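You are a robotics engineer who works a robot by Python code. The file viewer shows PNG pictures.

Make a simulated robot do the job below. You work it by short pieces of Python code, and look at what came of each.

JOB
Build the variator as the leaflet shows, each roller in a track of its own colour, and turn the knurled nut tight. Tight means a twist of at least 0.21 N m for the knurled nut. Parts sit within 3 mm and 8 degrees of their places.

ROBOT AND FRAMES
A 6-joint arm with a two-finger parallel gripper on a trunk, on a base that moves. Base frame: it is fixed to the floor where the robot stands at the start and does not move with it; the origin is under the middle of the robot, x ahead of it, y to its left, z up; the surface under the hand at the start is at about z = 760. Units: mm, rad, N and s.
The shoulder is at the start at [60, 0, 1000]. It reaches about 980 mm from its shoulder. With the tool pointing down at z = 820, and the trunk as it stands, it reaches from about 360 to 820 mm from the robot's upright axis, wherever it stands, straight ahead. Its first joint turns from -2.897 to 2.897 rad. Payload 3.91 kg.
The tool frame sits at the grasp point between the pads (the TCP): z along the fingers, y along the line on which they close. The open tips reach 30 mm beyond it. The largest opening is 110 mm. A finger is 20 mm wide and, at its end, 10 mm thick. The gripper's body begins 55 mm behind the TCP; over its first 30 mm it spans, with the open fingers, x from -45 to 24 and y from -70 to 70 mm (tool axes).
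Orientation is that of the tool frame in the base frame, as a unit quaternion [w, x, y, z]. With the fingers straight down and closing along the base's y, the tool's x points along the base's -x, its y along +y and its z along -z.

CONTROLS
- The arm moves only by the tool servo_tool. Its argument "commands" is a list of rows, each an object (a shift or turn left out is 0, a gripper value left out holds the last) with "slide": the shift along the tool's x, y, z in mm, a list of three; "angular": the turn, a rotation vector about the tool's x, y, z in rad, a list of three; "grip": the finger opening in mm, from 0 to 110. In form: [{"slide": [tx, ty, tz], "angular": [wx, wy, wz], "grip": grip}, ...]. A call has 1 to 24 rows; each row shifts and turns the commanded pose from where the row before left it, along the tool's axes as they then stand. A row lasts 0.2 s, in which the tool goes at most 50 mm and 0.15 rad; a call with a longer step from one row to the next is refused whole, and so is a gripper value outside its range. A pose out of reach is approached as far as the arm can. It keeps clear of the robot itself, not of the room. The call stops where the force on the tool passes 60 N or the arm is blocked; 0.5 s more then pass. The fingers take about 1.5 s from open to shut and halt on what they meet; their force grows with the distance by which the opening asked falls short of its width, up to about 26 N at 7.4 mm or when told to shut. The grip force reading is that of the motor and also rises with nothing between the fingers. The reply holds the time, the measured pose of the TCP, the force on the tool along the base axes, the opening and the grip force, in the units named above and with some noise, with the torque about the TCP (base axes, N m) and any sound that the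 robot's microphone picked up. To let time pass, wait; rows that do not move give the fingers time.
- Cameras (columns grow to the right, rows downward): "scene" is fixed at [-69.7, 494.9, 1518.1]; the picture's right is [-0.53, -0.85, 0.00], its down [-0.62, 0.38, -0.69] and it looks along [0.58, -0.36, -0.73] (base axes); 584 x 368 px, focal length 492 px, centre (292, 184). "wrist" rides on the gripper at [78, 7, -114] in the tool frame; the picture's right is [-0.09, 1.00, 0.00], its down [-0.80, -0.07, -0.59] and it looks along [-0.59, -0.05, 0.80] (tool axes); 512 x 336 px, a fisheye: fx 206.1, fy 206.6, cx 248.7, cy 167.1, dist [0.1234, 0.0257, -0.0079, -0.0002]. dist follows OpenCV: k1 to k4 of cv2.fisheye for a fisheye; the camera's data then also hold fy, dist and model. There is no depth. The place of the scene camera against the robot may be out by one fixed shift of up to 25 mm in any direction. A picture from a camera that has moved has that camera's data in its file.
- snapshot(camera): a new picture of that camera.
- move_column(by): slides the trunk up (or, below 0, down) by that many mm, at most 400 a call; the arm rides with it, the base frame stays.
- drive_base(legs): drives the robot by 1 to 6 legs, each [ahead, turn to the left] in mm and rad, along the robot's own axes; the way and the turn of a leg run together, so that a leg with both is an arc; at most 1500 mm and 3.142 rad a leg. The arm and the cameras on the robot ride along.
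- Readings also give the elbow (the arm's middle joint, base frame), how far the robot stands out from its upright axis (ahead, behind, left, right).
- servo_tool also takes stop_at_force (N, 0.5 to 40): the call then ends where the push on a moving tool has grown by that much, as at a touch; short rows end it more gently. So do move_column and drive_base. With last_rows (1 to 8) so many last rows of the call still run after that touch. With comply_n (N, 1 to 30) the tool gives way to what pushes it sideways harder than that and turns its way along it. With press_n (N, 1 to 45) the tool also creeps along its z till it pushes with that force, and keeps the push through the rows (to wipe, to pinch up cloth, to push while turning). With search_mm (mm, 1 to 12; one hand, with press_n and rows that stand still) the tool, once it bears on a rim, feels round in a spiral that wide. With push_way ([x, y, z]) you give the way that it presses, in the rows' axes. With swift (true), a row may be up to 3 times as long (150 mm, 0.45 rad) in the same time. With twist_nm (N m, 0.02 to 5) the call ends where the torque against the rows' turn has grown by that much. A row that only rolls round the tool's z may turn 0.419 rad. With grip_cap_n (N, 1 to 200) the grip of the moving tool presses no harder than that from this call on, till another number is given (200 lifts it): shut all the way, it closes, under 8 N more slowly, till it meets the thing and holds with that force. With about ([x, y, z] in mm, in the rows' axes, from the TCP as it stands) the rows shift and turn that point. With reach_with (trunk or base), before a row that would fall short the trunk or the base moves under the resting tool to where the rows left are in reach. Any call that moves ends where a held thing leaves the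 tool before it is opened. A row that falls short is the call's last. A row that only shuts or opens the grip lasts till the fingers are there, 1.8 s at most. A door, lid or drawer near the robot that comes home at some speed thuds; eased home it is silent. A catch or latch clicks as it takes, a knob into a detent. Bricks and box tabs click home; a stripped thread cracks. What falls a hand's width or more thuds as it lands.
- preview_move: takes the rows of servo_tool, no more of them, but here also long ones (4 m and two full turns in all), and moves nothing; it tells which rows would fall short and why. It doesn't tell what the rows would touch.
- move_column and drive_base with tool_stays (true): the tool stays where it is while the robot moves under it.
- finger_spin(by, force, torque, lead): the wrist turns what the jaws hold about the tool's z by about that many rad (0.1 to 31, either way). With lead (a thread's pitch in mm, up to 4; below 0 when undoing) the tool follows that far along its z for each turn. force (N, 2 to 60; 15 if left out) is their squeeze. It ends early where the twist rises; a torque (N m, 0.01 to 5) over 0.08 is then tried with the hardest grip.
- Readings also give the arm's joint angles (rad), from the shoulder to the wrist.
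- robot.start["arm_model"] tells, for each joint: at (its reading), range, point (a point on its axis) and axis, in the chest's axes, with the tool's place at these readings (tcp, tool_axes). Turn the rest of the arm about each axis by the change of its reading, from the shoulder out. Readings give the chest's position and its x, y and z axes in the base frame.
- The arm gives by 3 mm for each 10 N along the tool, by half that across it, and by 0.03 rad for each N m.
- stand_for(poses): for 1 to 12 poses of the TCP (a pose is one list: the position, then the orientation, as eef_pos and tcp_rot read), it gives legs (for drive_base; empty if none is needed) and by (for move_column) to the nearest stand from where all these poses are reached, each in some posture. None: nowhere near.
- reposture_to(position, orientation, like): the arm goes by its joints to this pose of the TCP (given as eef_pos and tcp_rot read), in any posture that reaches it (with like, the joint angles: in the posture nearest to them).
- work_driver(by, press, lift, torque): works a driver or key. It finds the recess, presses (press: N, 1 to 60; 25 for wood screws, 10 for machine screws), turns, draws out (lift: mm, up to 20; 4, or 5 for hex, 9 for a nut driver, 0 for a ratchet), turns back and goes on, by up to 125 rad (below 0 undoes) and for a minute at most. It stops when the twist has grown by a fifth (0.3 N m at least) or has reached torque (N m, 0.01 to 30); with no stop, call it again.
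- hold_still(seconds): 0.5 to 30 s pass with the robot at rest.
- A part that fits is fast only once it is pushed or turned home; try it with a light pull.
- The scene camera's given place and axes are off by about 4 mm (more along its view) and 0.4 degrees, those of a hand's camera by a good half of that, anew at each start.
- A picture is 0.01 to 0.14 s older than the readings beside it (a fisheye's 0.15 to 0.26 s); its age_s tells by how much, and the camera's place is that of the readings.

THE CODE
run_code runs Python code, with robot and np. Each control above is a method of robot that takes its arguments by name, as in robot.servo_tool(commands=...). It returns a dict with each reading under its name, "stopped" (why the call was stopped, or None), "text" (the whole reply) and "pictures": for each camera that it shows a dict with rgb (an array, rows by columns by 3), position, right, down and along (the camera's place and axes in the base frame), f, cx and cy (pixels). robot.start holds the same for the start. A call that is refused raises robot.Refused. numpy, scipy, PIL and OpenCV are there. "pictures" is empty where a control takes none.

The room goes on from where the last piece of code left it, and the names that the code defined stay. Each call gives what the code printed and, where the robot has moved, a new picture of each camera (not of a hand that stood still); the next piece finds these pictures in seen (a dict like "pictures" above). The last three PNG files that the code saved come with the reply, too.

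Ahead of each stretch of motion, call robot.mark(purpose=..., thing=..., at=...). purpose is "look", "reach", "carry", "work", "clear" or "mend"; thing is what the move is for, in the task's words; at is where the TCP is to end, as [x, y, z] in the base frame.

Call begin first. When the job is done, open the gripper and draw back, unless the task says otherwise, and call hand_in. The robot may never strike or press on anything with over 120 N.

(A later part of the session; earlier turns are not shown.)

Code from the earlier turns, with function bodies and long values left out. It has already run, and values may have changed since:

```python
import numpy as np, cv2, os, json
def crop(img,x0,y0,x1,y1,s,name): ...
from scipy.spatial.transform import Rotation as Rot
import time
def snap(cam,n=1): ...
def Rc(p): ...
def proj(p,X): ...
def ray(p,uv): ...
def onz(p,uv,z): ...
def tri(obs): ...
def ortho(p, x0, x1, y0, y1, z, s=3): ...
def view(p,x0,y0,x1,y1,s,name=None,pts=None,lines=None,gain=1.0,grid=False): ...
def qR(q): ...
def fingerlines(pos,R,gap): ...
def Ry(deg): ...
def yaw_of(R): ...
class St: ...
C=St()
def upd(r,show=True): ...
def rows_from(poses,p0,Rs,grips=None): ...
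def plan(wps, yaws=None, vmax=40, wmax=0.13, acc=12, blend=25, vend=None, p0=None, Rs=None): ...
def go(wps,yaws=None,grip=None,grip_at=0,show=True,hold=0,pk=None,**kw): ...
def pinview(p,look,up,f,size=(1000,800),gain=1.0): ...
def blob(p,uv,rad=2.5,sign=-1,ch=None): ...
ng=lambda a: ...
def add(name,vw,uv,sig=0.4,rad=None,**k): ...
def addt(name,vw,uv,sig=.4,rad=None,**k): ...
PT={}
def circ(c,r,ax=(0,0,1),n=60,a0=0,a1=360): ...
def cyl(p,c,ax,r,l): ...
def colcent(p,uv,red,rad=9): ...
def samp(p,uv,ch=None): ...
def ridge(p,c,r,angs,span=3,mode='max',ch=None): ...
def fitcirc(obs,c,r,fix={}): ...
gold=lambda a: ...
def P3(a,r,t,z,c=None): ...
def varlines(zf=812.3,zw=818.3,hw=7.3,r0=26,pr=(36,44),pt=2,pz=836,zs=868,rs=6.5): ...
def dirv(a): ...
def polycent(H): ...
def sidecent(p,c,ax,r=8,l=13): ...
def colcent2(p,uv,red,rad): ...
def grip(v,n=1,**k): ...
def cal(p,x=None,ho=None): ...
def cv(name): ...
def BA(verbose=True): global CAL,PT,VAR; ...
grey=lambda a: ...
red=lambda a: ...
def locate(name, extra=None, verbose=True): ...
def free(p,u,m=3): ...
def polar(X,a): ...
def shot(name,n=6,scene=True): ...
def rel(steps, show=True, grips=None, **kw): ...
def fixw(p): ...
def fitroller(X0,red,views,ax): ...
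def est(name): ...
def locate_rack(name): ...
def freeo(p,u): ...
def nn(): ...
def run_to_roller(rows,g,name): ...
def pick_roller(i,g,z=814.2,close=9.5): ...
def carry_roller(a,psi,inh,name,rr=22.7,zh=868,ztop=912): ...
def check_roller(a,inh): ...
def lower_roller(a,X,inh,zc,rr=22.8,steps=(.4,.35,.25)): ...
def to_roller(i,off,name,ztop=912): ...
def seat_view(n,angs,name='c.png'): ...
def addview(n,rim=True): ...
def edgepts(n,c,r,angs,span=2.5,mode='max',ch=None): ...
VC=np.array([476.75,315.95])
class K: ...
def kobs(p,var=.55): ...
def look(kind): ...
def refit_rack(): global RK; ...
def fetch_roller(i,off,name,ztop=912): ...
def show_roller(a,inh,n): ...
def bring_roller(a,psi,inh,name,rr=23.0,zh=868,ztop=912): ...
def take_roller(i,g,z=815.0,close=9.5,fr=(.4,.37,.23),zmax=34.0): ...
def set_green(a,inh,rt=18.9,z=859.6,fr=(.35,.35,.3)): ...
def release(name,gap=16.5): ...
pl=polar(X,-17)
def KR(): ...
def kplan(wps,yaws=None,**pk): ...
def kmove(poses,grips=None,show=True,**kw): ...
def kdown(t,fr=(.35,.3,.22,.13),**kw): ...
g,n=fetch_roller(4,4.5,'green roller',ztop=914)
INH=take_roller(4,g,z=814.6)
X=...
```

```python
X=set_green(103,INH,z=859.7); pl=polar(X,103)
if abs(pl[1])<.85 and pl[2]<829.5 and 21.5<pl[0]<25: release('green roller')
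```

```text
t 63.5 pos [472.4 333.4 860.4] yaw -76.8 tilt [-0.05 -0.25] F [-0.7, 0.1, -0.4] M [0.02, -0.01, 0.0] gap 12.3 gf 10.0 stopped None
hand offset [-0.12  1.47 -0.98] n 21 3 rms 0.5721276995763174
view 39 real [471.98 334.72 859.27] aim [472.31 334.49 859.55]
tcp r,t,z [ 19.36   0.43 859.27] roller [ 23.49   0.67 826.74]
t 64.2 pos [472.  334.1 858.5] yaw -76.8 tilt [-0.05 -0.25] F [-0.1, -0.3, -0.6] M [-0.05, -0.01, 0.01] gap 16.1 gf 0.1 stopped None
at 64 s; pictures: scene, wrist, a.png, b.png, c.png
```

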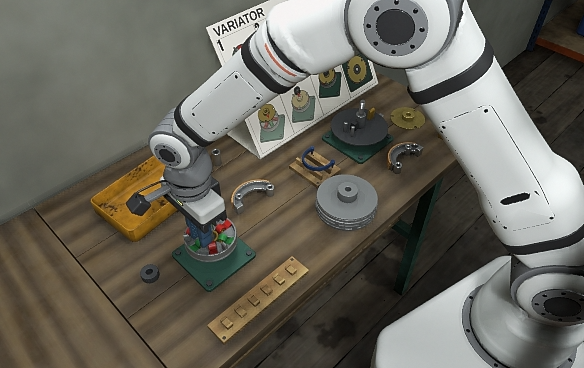

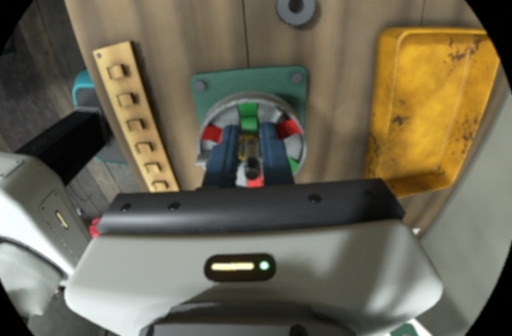

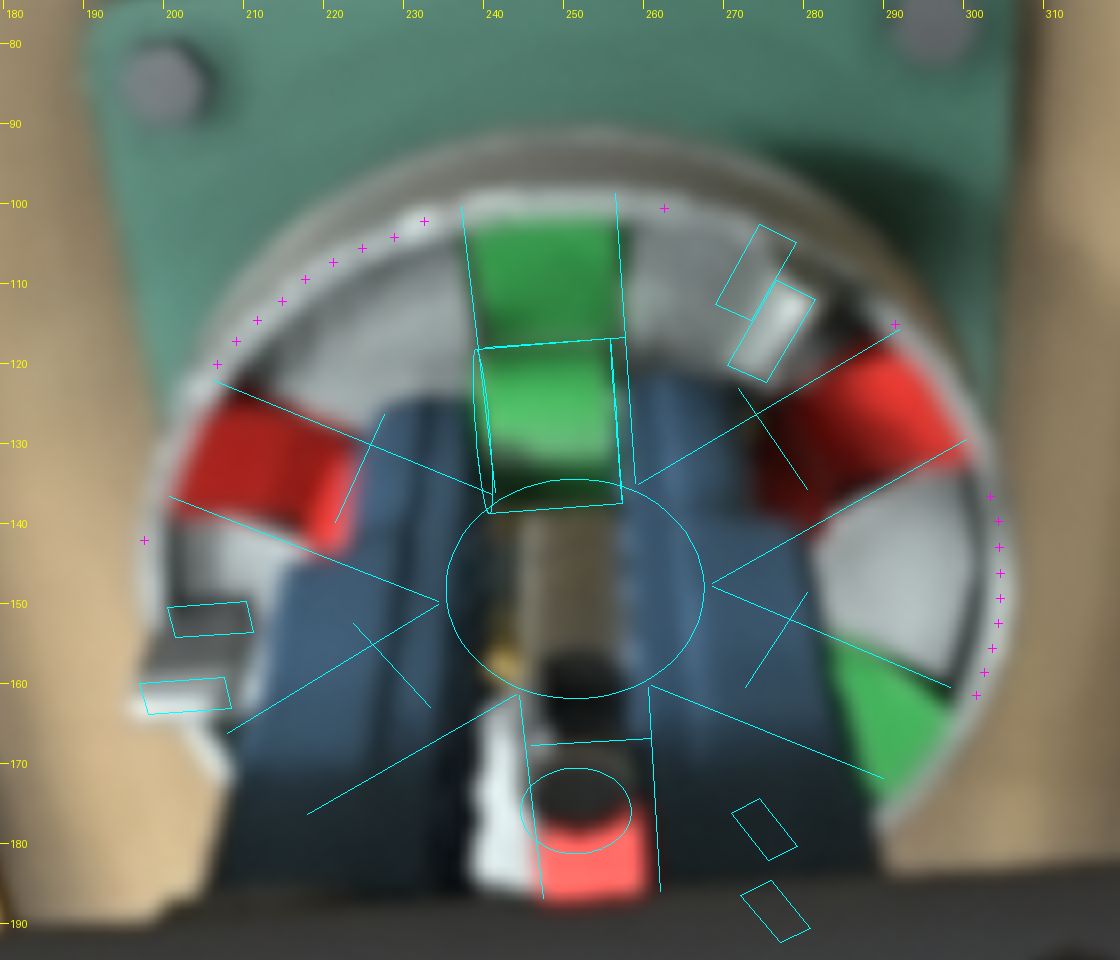

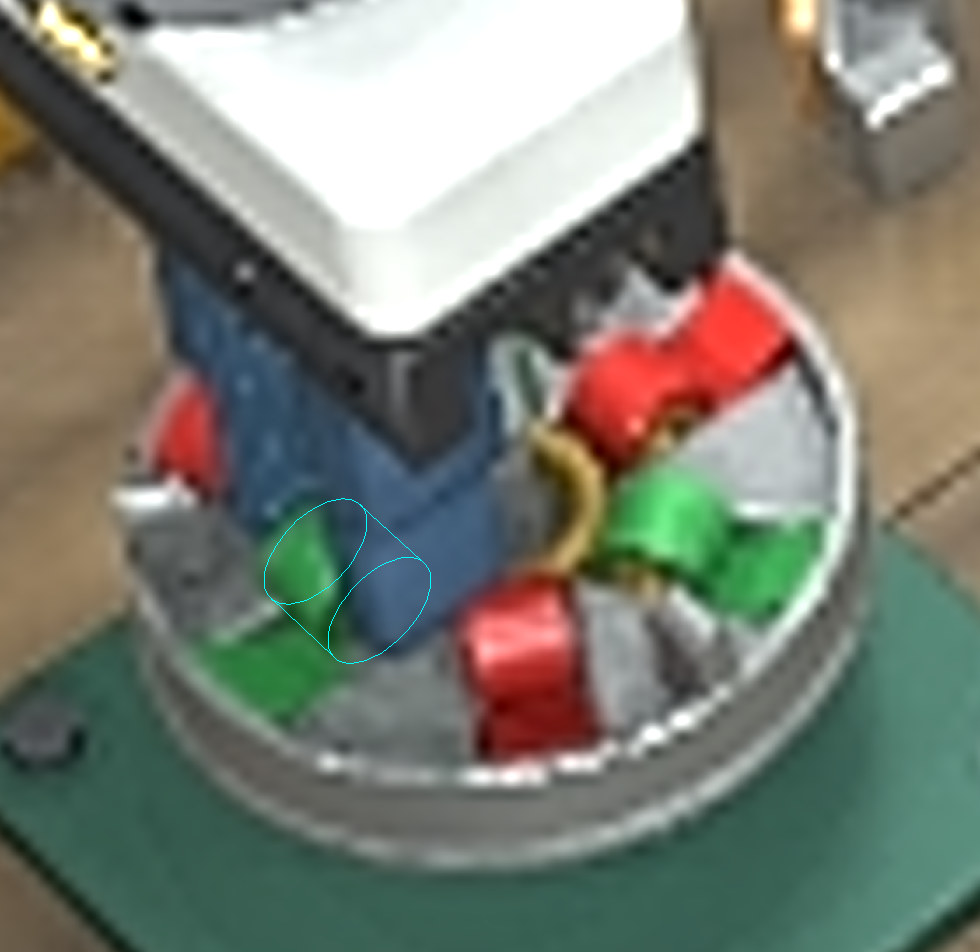

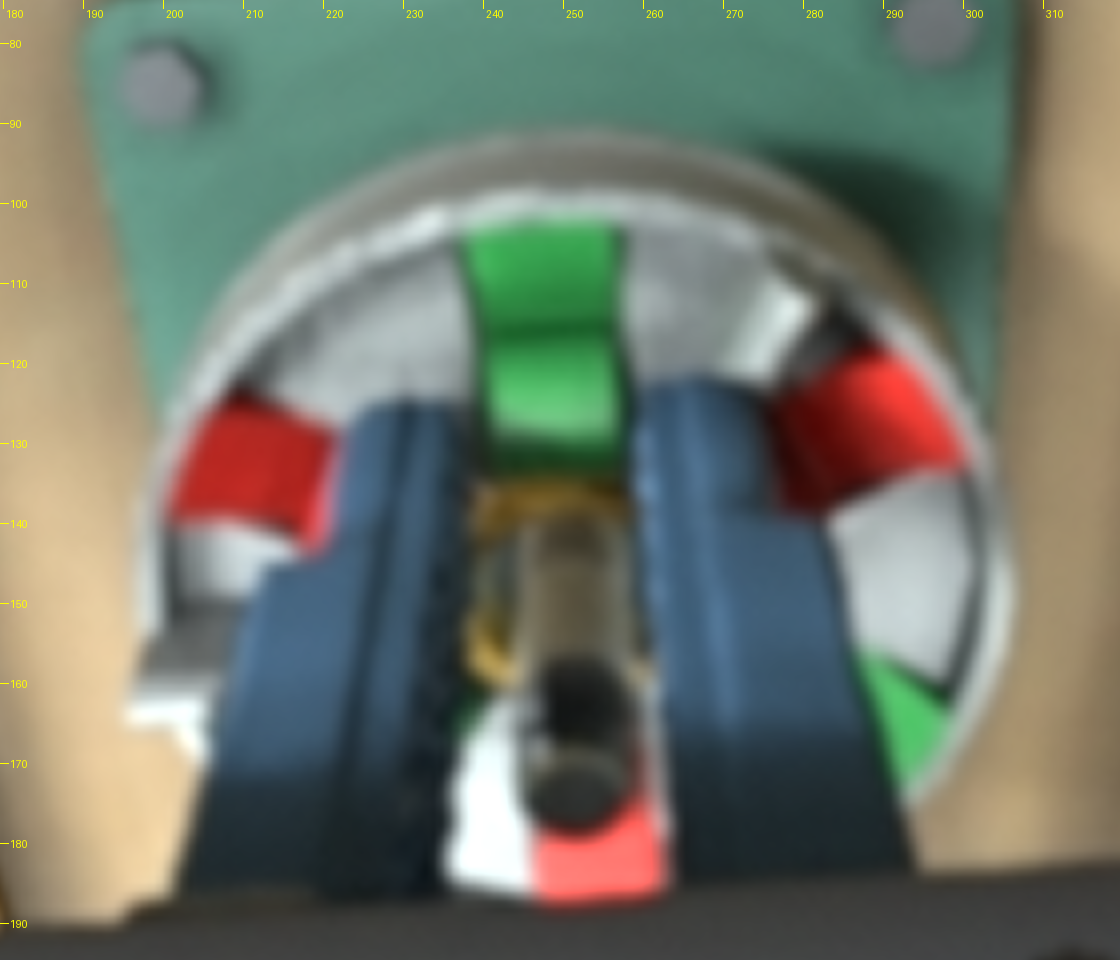

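```python
s=cv('s0'); ZT=760.5
FL=onz(s,(260.0,158.5),ZT)[0]; FR=onz(s,(377.8,83),ZT)[0]; BL=onz(s,(208.3,120),ZT)[0]
print('front left',FL,'front right',FR,'back left',BL)
u=(BL-FL); print('side dir',np.degrees(np.arctan2(u[1],u[0])),np.linalg.norm(u),'front dir',np.degrees(np.arctan2(*(FL-FR)[[1,0]])),np.linalg.norm(FL-FR))
f=(FL-FR)/np.linalg.norm(FL-FR); ub=np.array([f[1],-f[0],0])
d=ray(s,(205.5,27))[0]; tt=((FL-s['position'])@f)/(d@f); TL=s['position']+tt*d; print('top left',TL,(TL-FL)@ub,TL[2]-ZT)
B=PT['bush']; print('bush lateral',(B-FL)@f,'along',(B-FL)@ub,'back foot lateral',(BL-FL)@f)
# tray
for uv in((205,171),(165,150),(91,200),(131,231)): print('tray',onz(s,uv,800)[0])
view(s,200,138,235,173,16,'c.png',gain=1.5,lines=cyl(s,[B[0],B[1],(ZT+B[2])/2],[0,0,1],9.5,B[2]-ZT))
def box(p,x0,x1,y0,y1,z0,z1):
    L=[]
    for z in(z0,z1): L.append([[x0,y0,z],[x1,y0,z],[x1,y1,z],[x0,y1,z],[x0,y0,z]])
    for x in(x0,x1):
        for y in(y0,y1): L.append([[x,y,z0],[x,y,z1]])
    return [proj(p,p['tp']+np.array(l,float)@p['tR'].T) for l in L]
def tcirc(p,r,z): return proj(p,circ(p['tp']+p['tR']@[0,0,z],r))
for nm,k,reg in(('a.png','s38',(120,110,260,260)),('b.png','s32',(130,90,270,240))):
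    p=cv(k); view(p,*reg,7,nm,gain=1.2,lines=box(p,-45,24,-70,70,-55,-85)+[tcirc(p,45,-135),tcirc(p,55,-205)])
```

```text
front left [661.61 111.49 760.5 ] front right [ 753.21 -301.34  760.5 ] back left [846.56 152.06 760.5 ]
side dir 12.371888802339281 189.3481221160989 front dir 102.5104939726538 422.8764318842457
top left [ 807.47  143.86 1023.44] 149.40658671846487 262.9421059597869
bush lateral 77.9358931873199 along 55.595121210317096 back foot lateral -0.458054735267947
tray [651.17 247.02 800.  ]
tray [755.28 293.44 800.  ]
tray [694.16 472.06 800.  ]
tray [578.7  431.42 800.  ]
at 64 s; pictures: c.png, a.png, b.png
```

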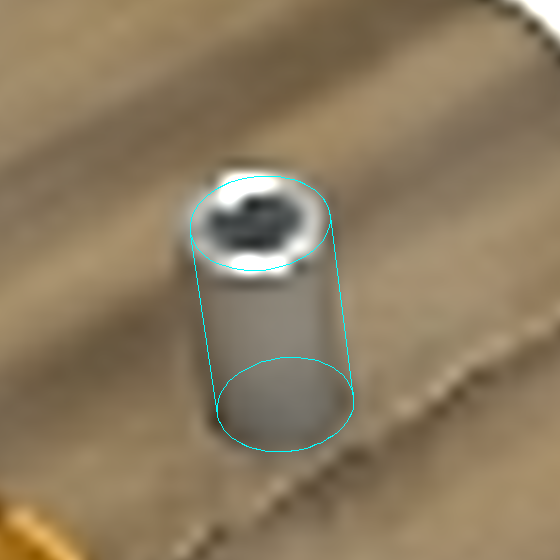

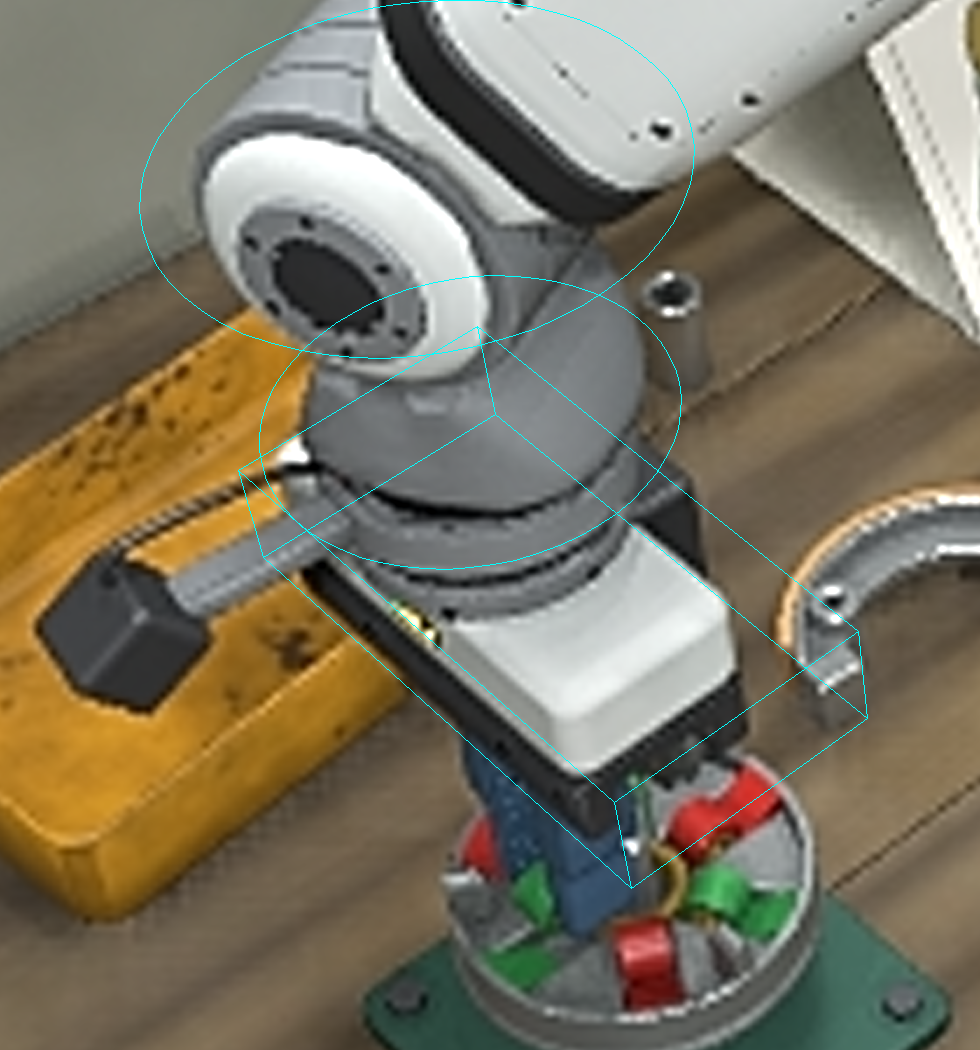

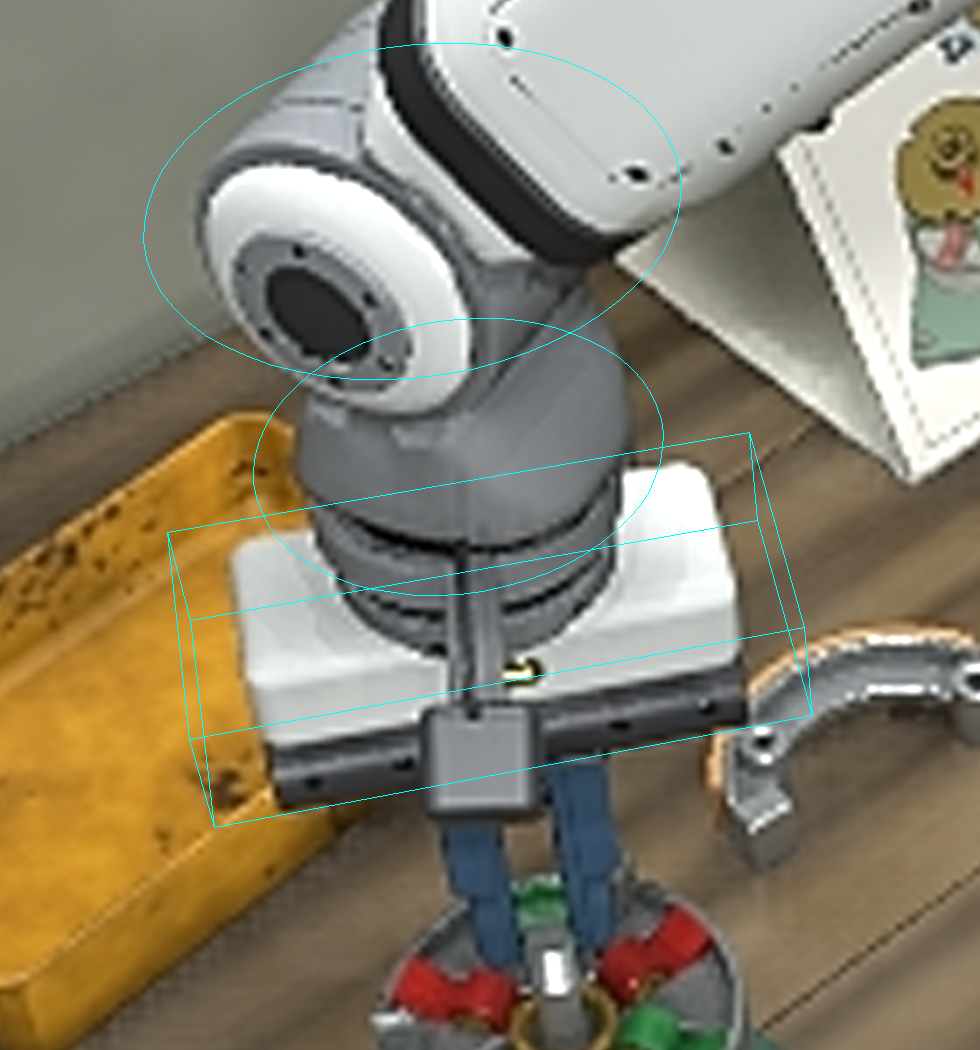

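```python
B=PT['bush'].copy(); p=K.P.copy()
poses=kplan([[p[0],p[1],915],[B[0]-6,B[1]+10,900],[B[0],B[1],836]],[K.yaw,-77,-77],vmax=38,acc=9,vend=6,blend=[14,45])
gr=[None]*len(poses); k=next(j for j,(q,_) in enumerate(poses) if q[2]>893); gr[k]=36
print(robot.preview_move(commands=rows_from(poses,K.P,KR(),gr))['text'])
robot.mark(purpose='reach',thing='bush',at=[B[0],B[1],813])
kmove(poses,gr); n=look(None)
w=cv('w'+n); s=cv('s'+n); cy=lambda p,c:cyl(p,[c[0],c[1],(ZT+c[2])/2],[0,0,1],9.5,c[2]-ZT)
view(w,200,80,300,170,11,'a.png',grid=True,gain=1.3,lines=cy(w,B))
view(s,190,120,245,175,16,'b.png',grid=True,gain=1.5,lines=cy(s,B)+[proj(s,l) for l in fingerlines(C.pos,C.R,36.5)])
seat_view(n,[163,43,-77,-17,103,223])
```

```text
every row is in reach
t 67.4 pos [699.3 199.9 835.9] yaw -76.8 tilt [-0.05 -0.25] F [0.0, 0.4, 0.7] M [0.01, 0.01, -0.01] gap 36.4 gf 0.0 stopped None
view 41 real [699.51 199.08 835.15] aim [699.32 199.28 835.47]
at 67 s; pictures: scene, wrist, a.png, b.png, c.png
```

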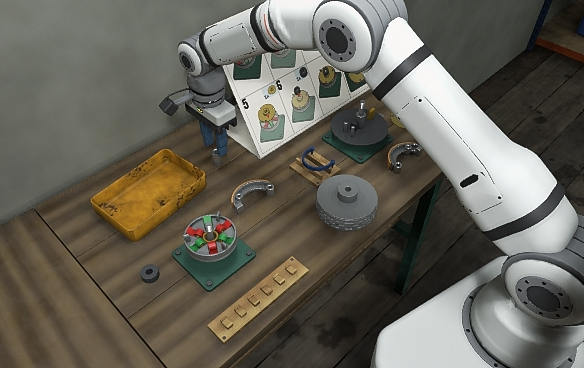

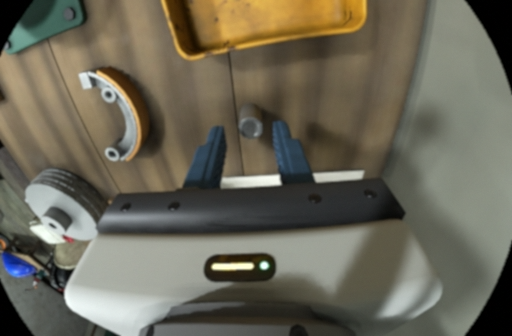

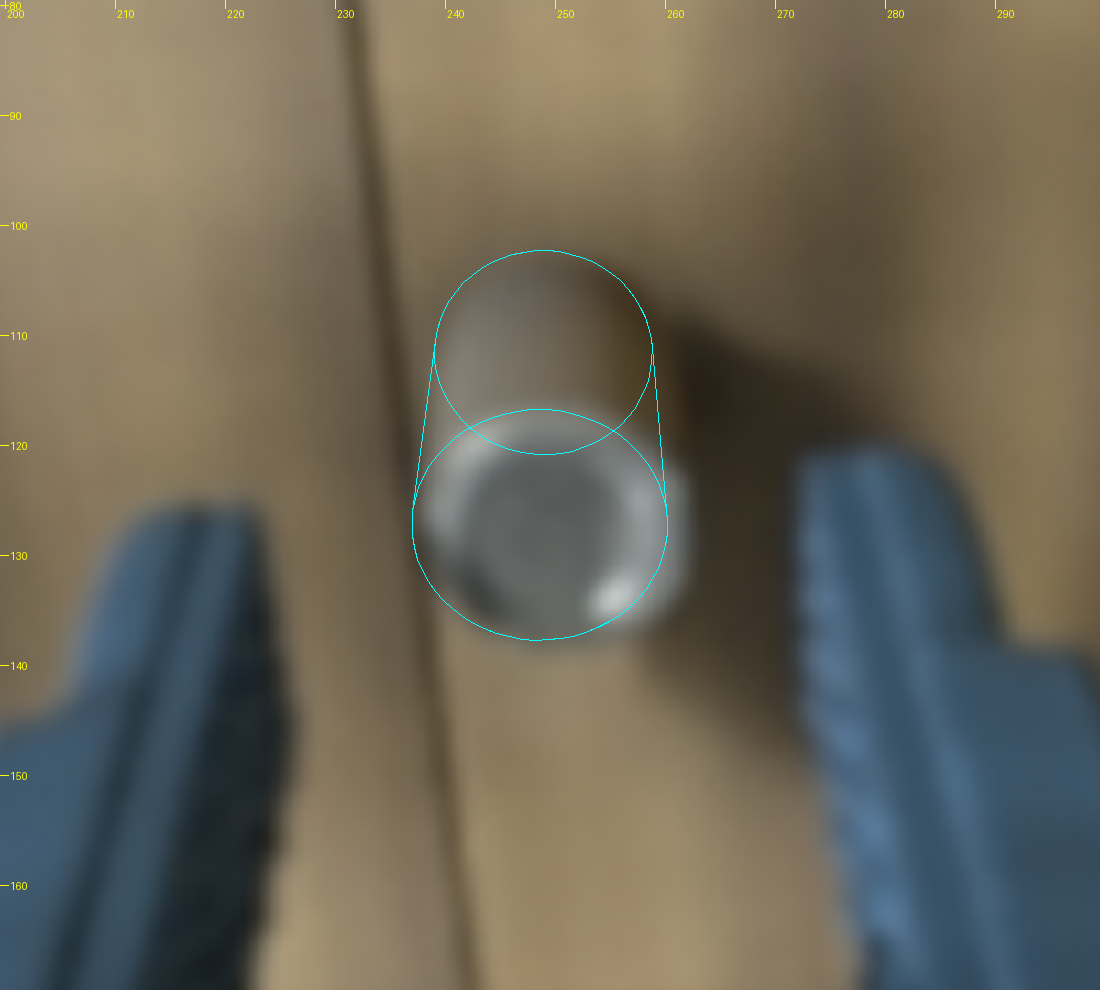

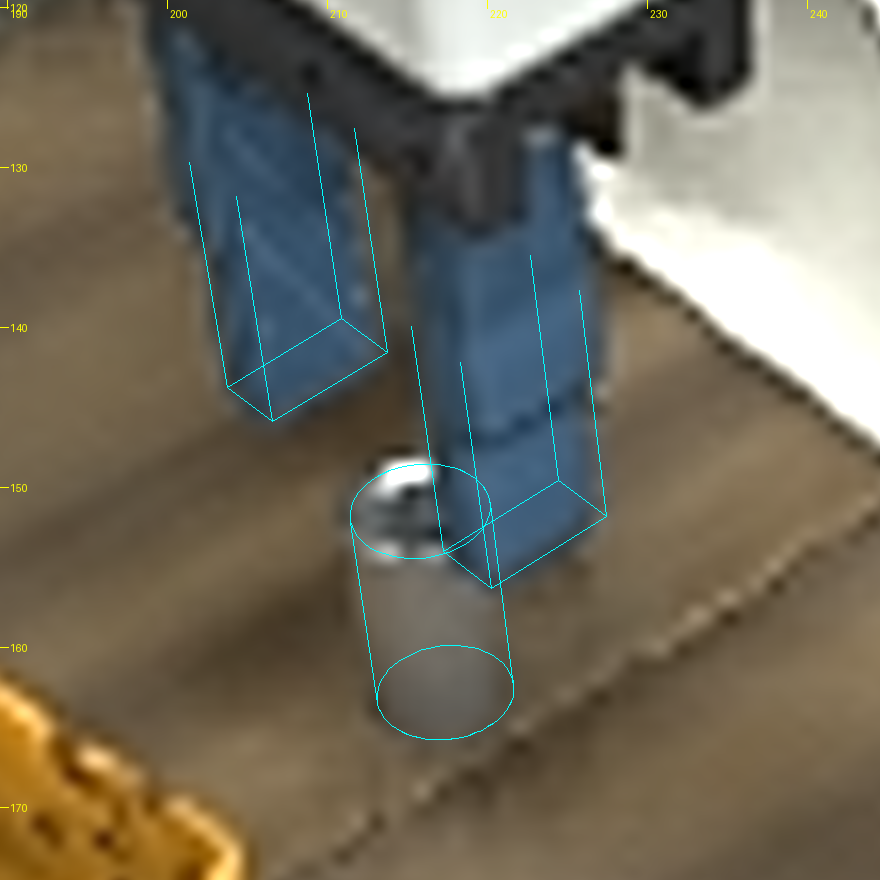

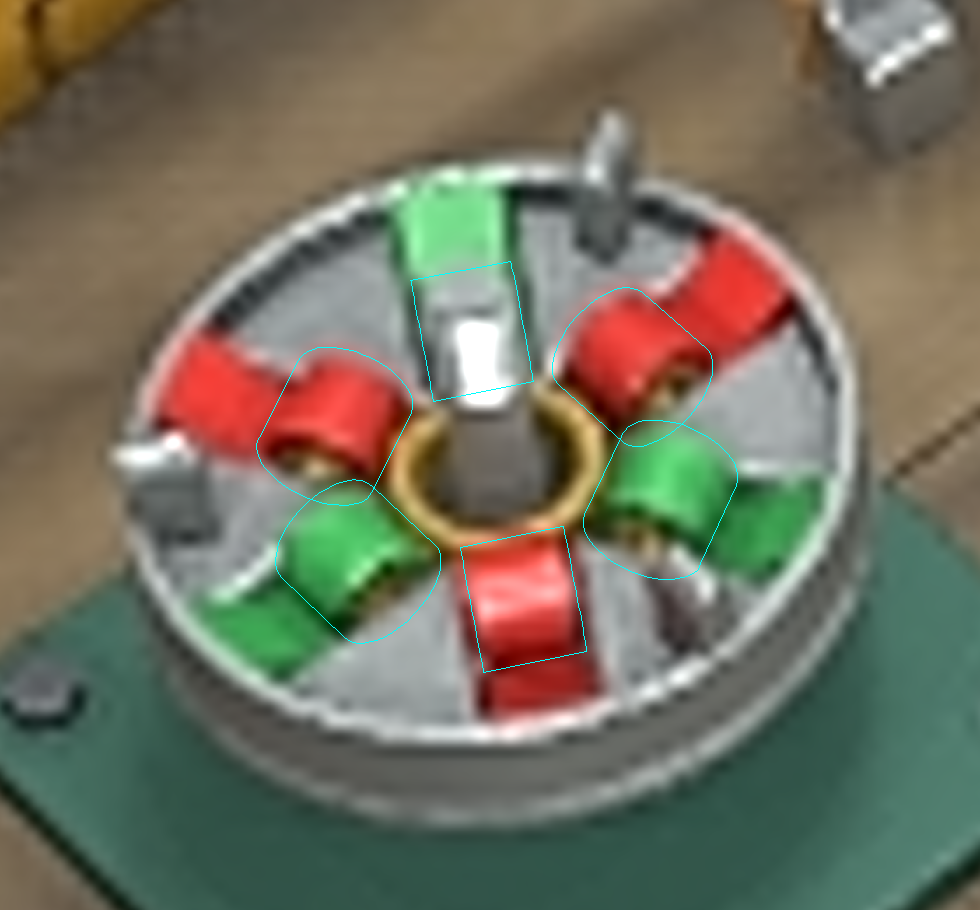

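```python
Bw=onz(w,(250.0,127.7),794.8)[0]; print(Bw,B,C.pos)
r=kdown([Bw[0],Bw[1],812.5],fr=(.33,.33,.22,.12),stop_at_force=5)
if not r['stopped']:
    r=grip(14.5); time.sleep(.3)
    n=look(None); w=cv('w'+n); s=cv('s'+n)
    view(w,205,90,295,180,11,'a.png',grid=True,gain=1.5,lines=[proj(w,l) for l in fingerlines(C.pos,w['tR'],20)])
    view(s,190,125,245,180,16,'b.png',grid=True,gain=1.5,lines=cy(s,B)+[proj(s,l) for l in fingerlines(C.pos,C.R,20)])
```

```text
[700.15 199.64 794.8 ] [699.   199.62 794.83] [699.51 199.08 835.15]
t 68.9 pos [698.8 201.5 812.6] yaw -76.8 tilt [-0.05 -0.25] F [0.2, 0.0, 0.1] M [-0.02, -0.02, 0.02] gap 36.4 gf 0.0 stopped None
t 70.2 pos [699.2 201.6 812.3] yaw -76.8 tilt [-0.05 -0.25] F [-0.7, -0.3, 0.2] M [0.0, 0.0, -0.03] gap 19.0 gf 15.7 stopped None
view 42 real [699.76 200.62 812.31] aim [700.   200.04 812.42]
at 70 s; pictures: scene, wrist, a.png, b.png
```

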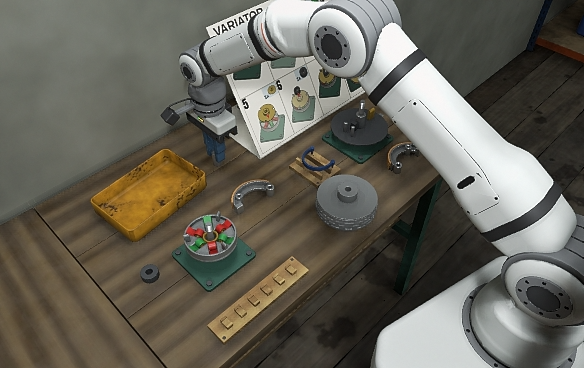

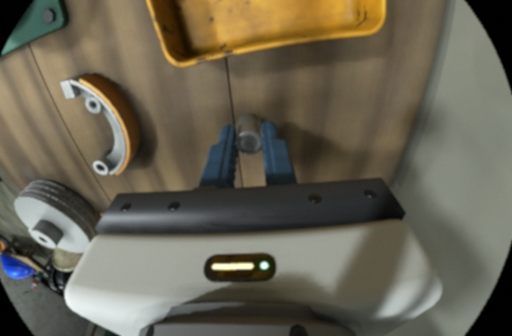

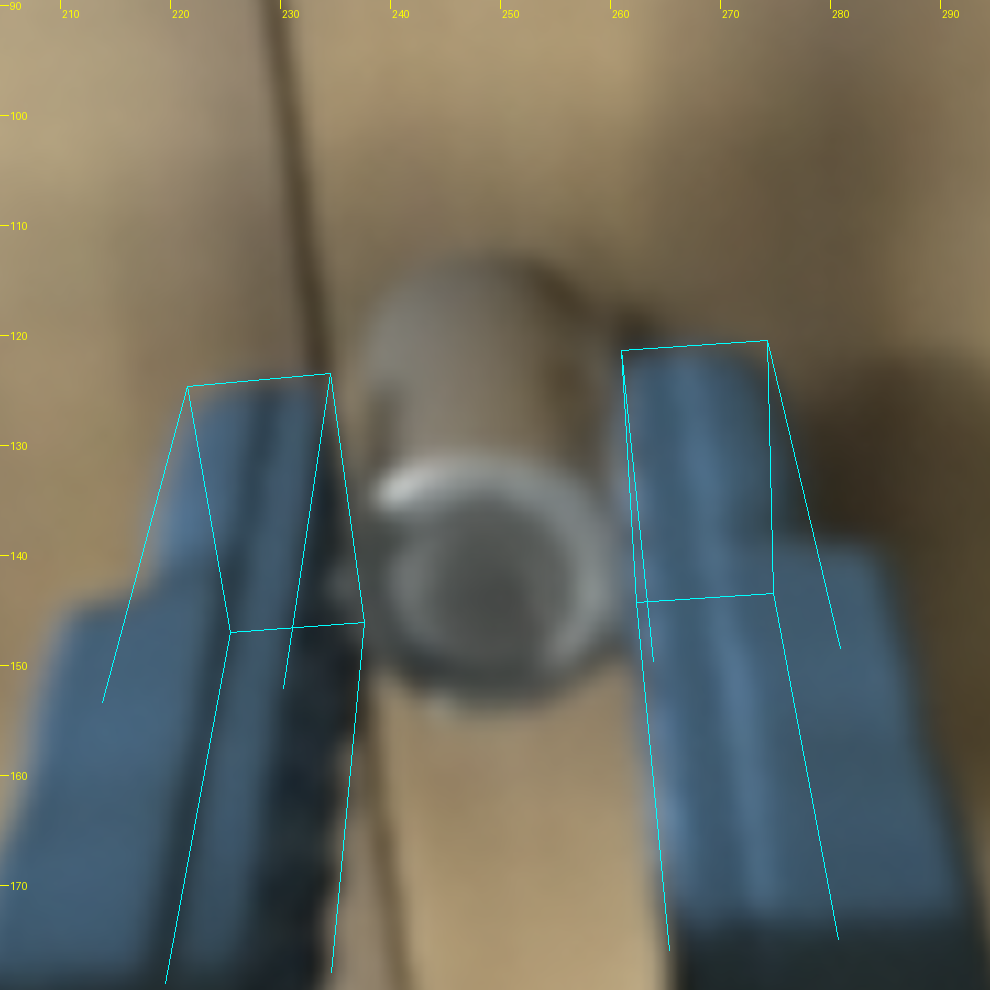

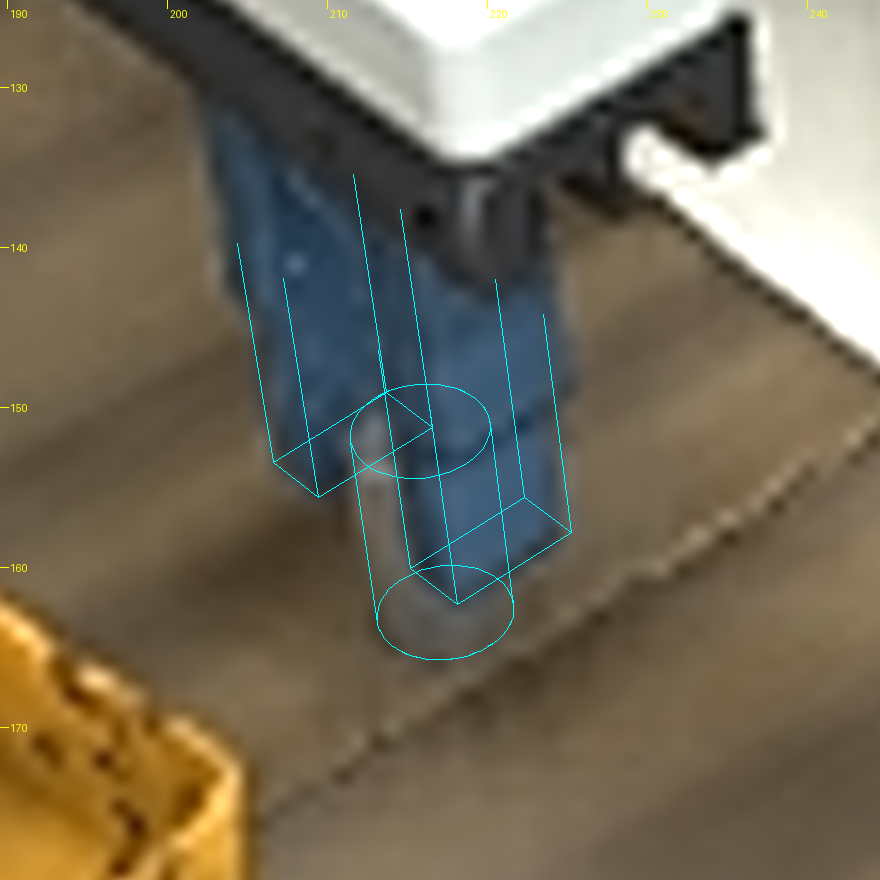

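```python
def ontool(p,uv,zt):
    d=p['tR'].T@ray(p,uv)[0]; o=p['tR'].T@(p['position']-C.pos); return o+d*(zt-o[2])/d[2]
print(ontool(w,(248.2,142.8),17.5),ontool(w,(248.2,112.8),51.8))
BX=ontool(w,(248.2,142.8),17.5)[0]
t=np.r_[VC,914]-Ry(-77)@np.array([BX,0,0]); p=K.P.copy()
robot.mark(purpose='carry',thing='bush',at=[t[0],t[1],860])
poses=kplan([[p[0],p[1],905],[t[0],t[1],938],t],vmax=36,acc=9,vend=5,blend=[55,16])
kmove(poses); n=look('var')
w=cv('w'+n); s=cv('s'+n)
bc=C.pos+w['tR']@np.array([BX,0,34.6]); print('bush axis - shaft',bc[:2]-VC)
bl=lambda p:cyl(p,bc,w['tR'][:,2],10,34.3)+[proj(p,circ([*VC,857],5.3))]
view(w,190,50,310,170,9,'a.png',grid=True,gain=1.3,lines=bl(w)+[proj(w,circ(VAR[:3],VAR[3]))],pts=C.e)
view(s,185,195,235,245,18,'b.png',grid=True,gain=1.5,lines=bl(s))
view(s,185,195,235,245,18,'c.png',grid=True,gain=1.5)
```

```text
[-0.43 -0.5  17.5 ] [ 8.98  0.06 51.8 ]
t 73.6 pos [477.2 316.5 913.8] yaw -76.8 tilt [-0.05 -0.25] F [-0.1, -0.8, -0.5] M [0.0, 0.0, 0.0] gap 19.0 gf 15.5 stopped None
hand offset [-0.87  0.73 -0.07] n 22 4 rms 0.408368177688116
view 43 real [476.26 317.01 914.31] aim [476.36 316.84 914.23]
bush axis - shaft [-0.45  0.53]
at 74 s; pictures: scene, wrist, a.png, b.png, c.png
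```

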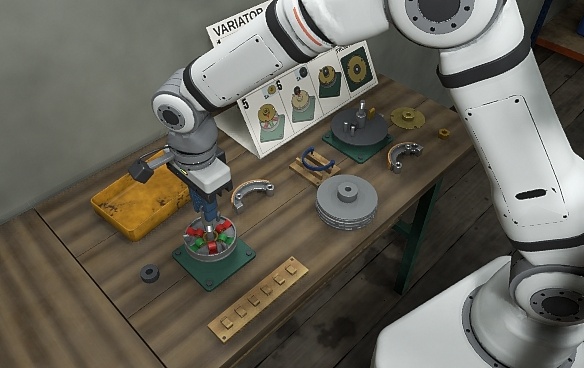

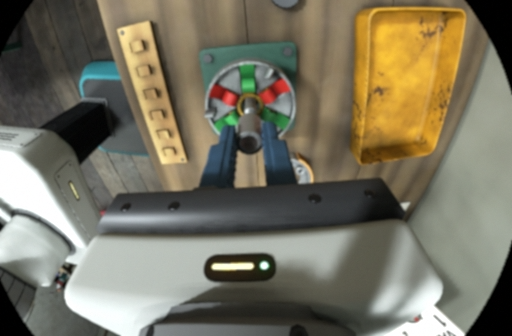

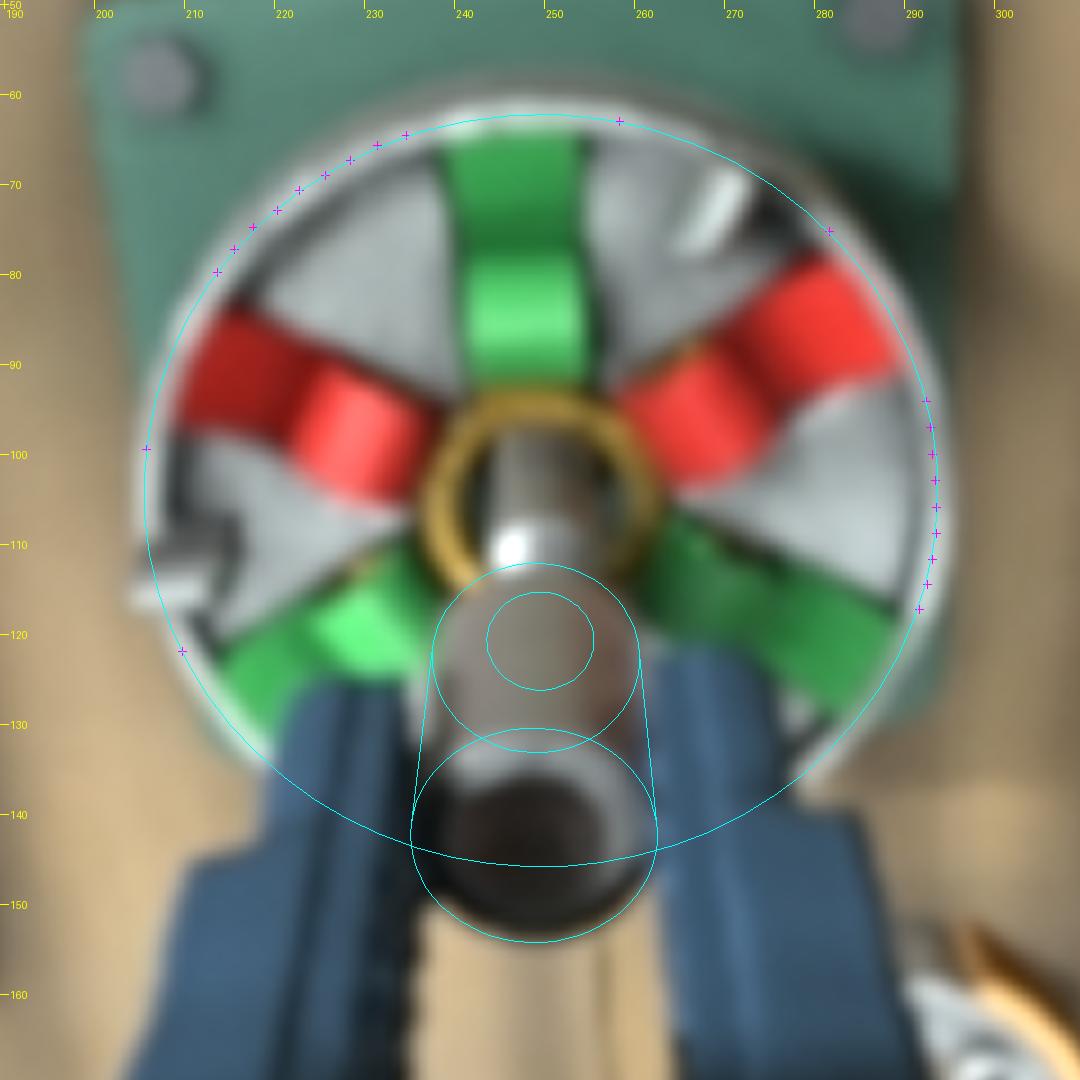

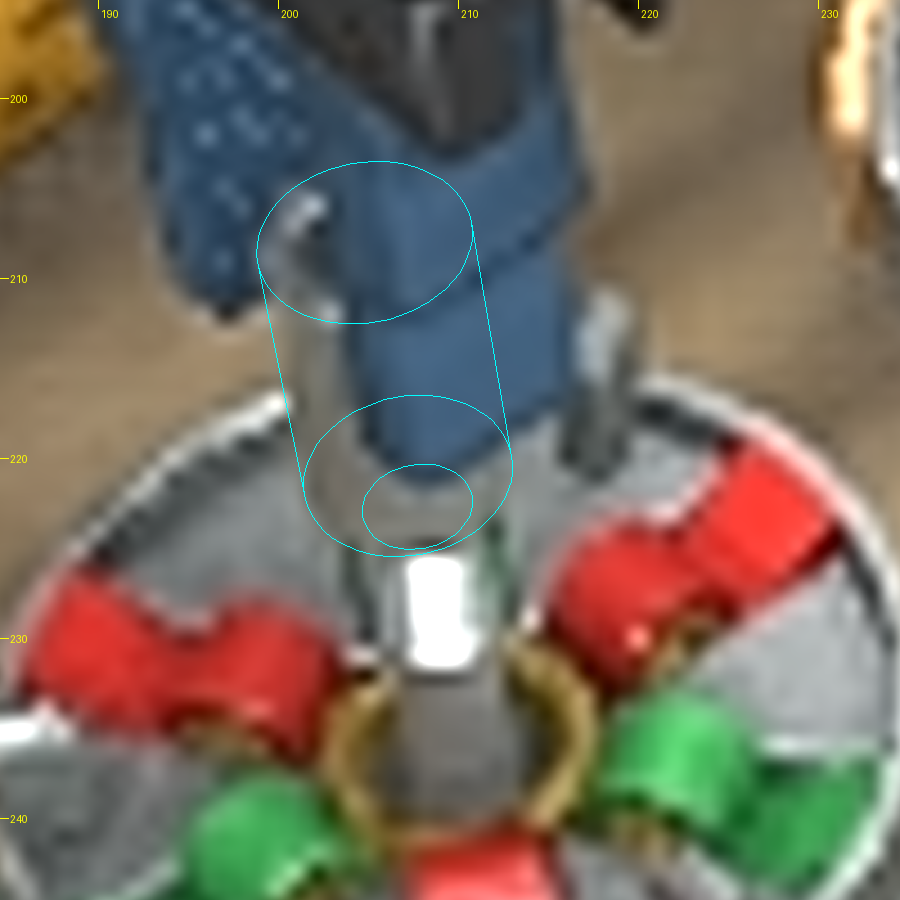

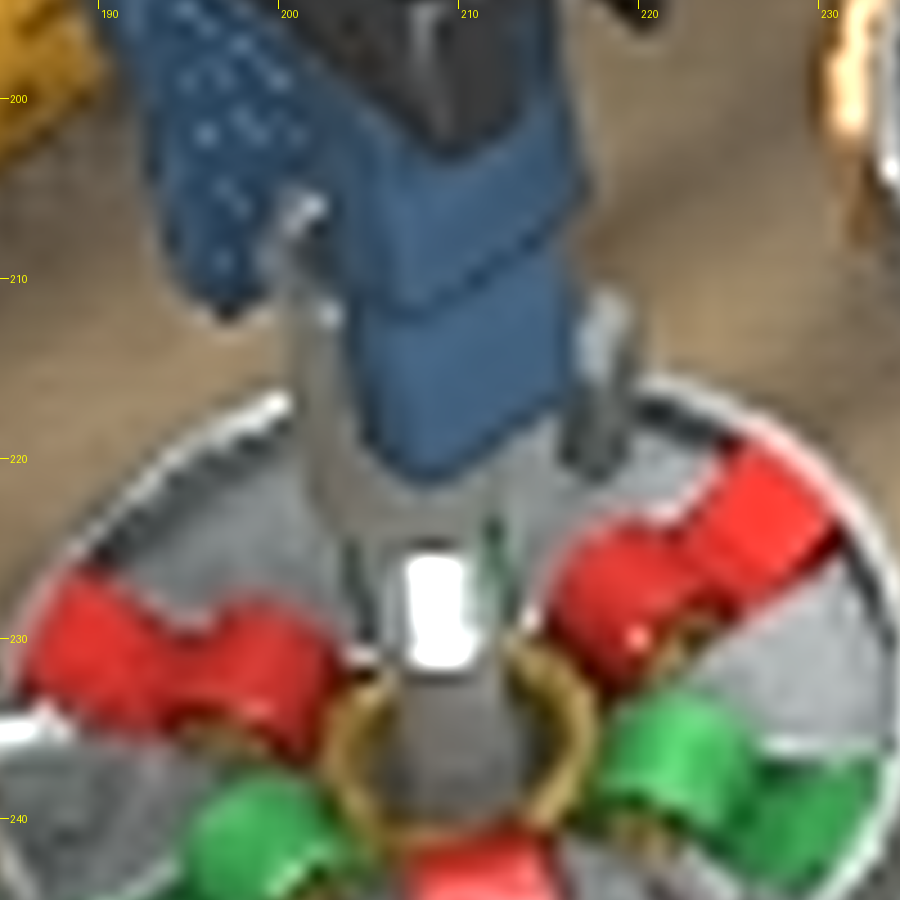

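```python
t=np.r_[VC,860.5]-Ry(-77)@np.array([-.6,0,0]); print(t,K.P)
d=t-K.P; fr=np.array([3,3,3,4,5,5,5,5,5,5,4,3,2,1.5]); fr=fr/fr.sum()
r=kdown(t,fr=fr,stop_at_force=6)
n=look('var'); w=cv('w'+n); s=cv('s'+n)
bc=C.pos+w['tR']@np.array([BX,0,34.6]); print('bush axis - shaft',bc[:2]-VC)
view(w,190,80,310,190,9,'a.png',grid=True,gain=1.4,lines=bl(w))
view(s,180,205,240,260,16,'b.png',grid=True,gain=1.5,lines=bl(s))
```

```text
[476.62 316.53 860.5 ] [476.36 316.84 914.23]
t 76.8 pos [475.7 316.9 860.2] yaw -76.8 tilt [-0.05 -0.25] F [0.1, 1.1, -0.9] M [0.03, -0.01, 0.01] gap 19.0 gf 15.2 stopped None
hand offset [-0.18  0.08 -0.16] n 19 4 rms 0.5008948918324746
view 44 real [476.31 316.51 859.92] aim [476.47 316.52 860.23]
bush axis - shaft [-0.39  0.05]
at 77 s; pictures: scene, wrist, a.png, b.png
```

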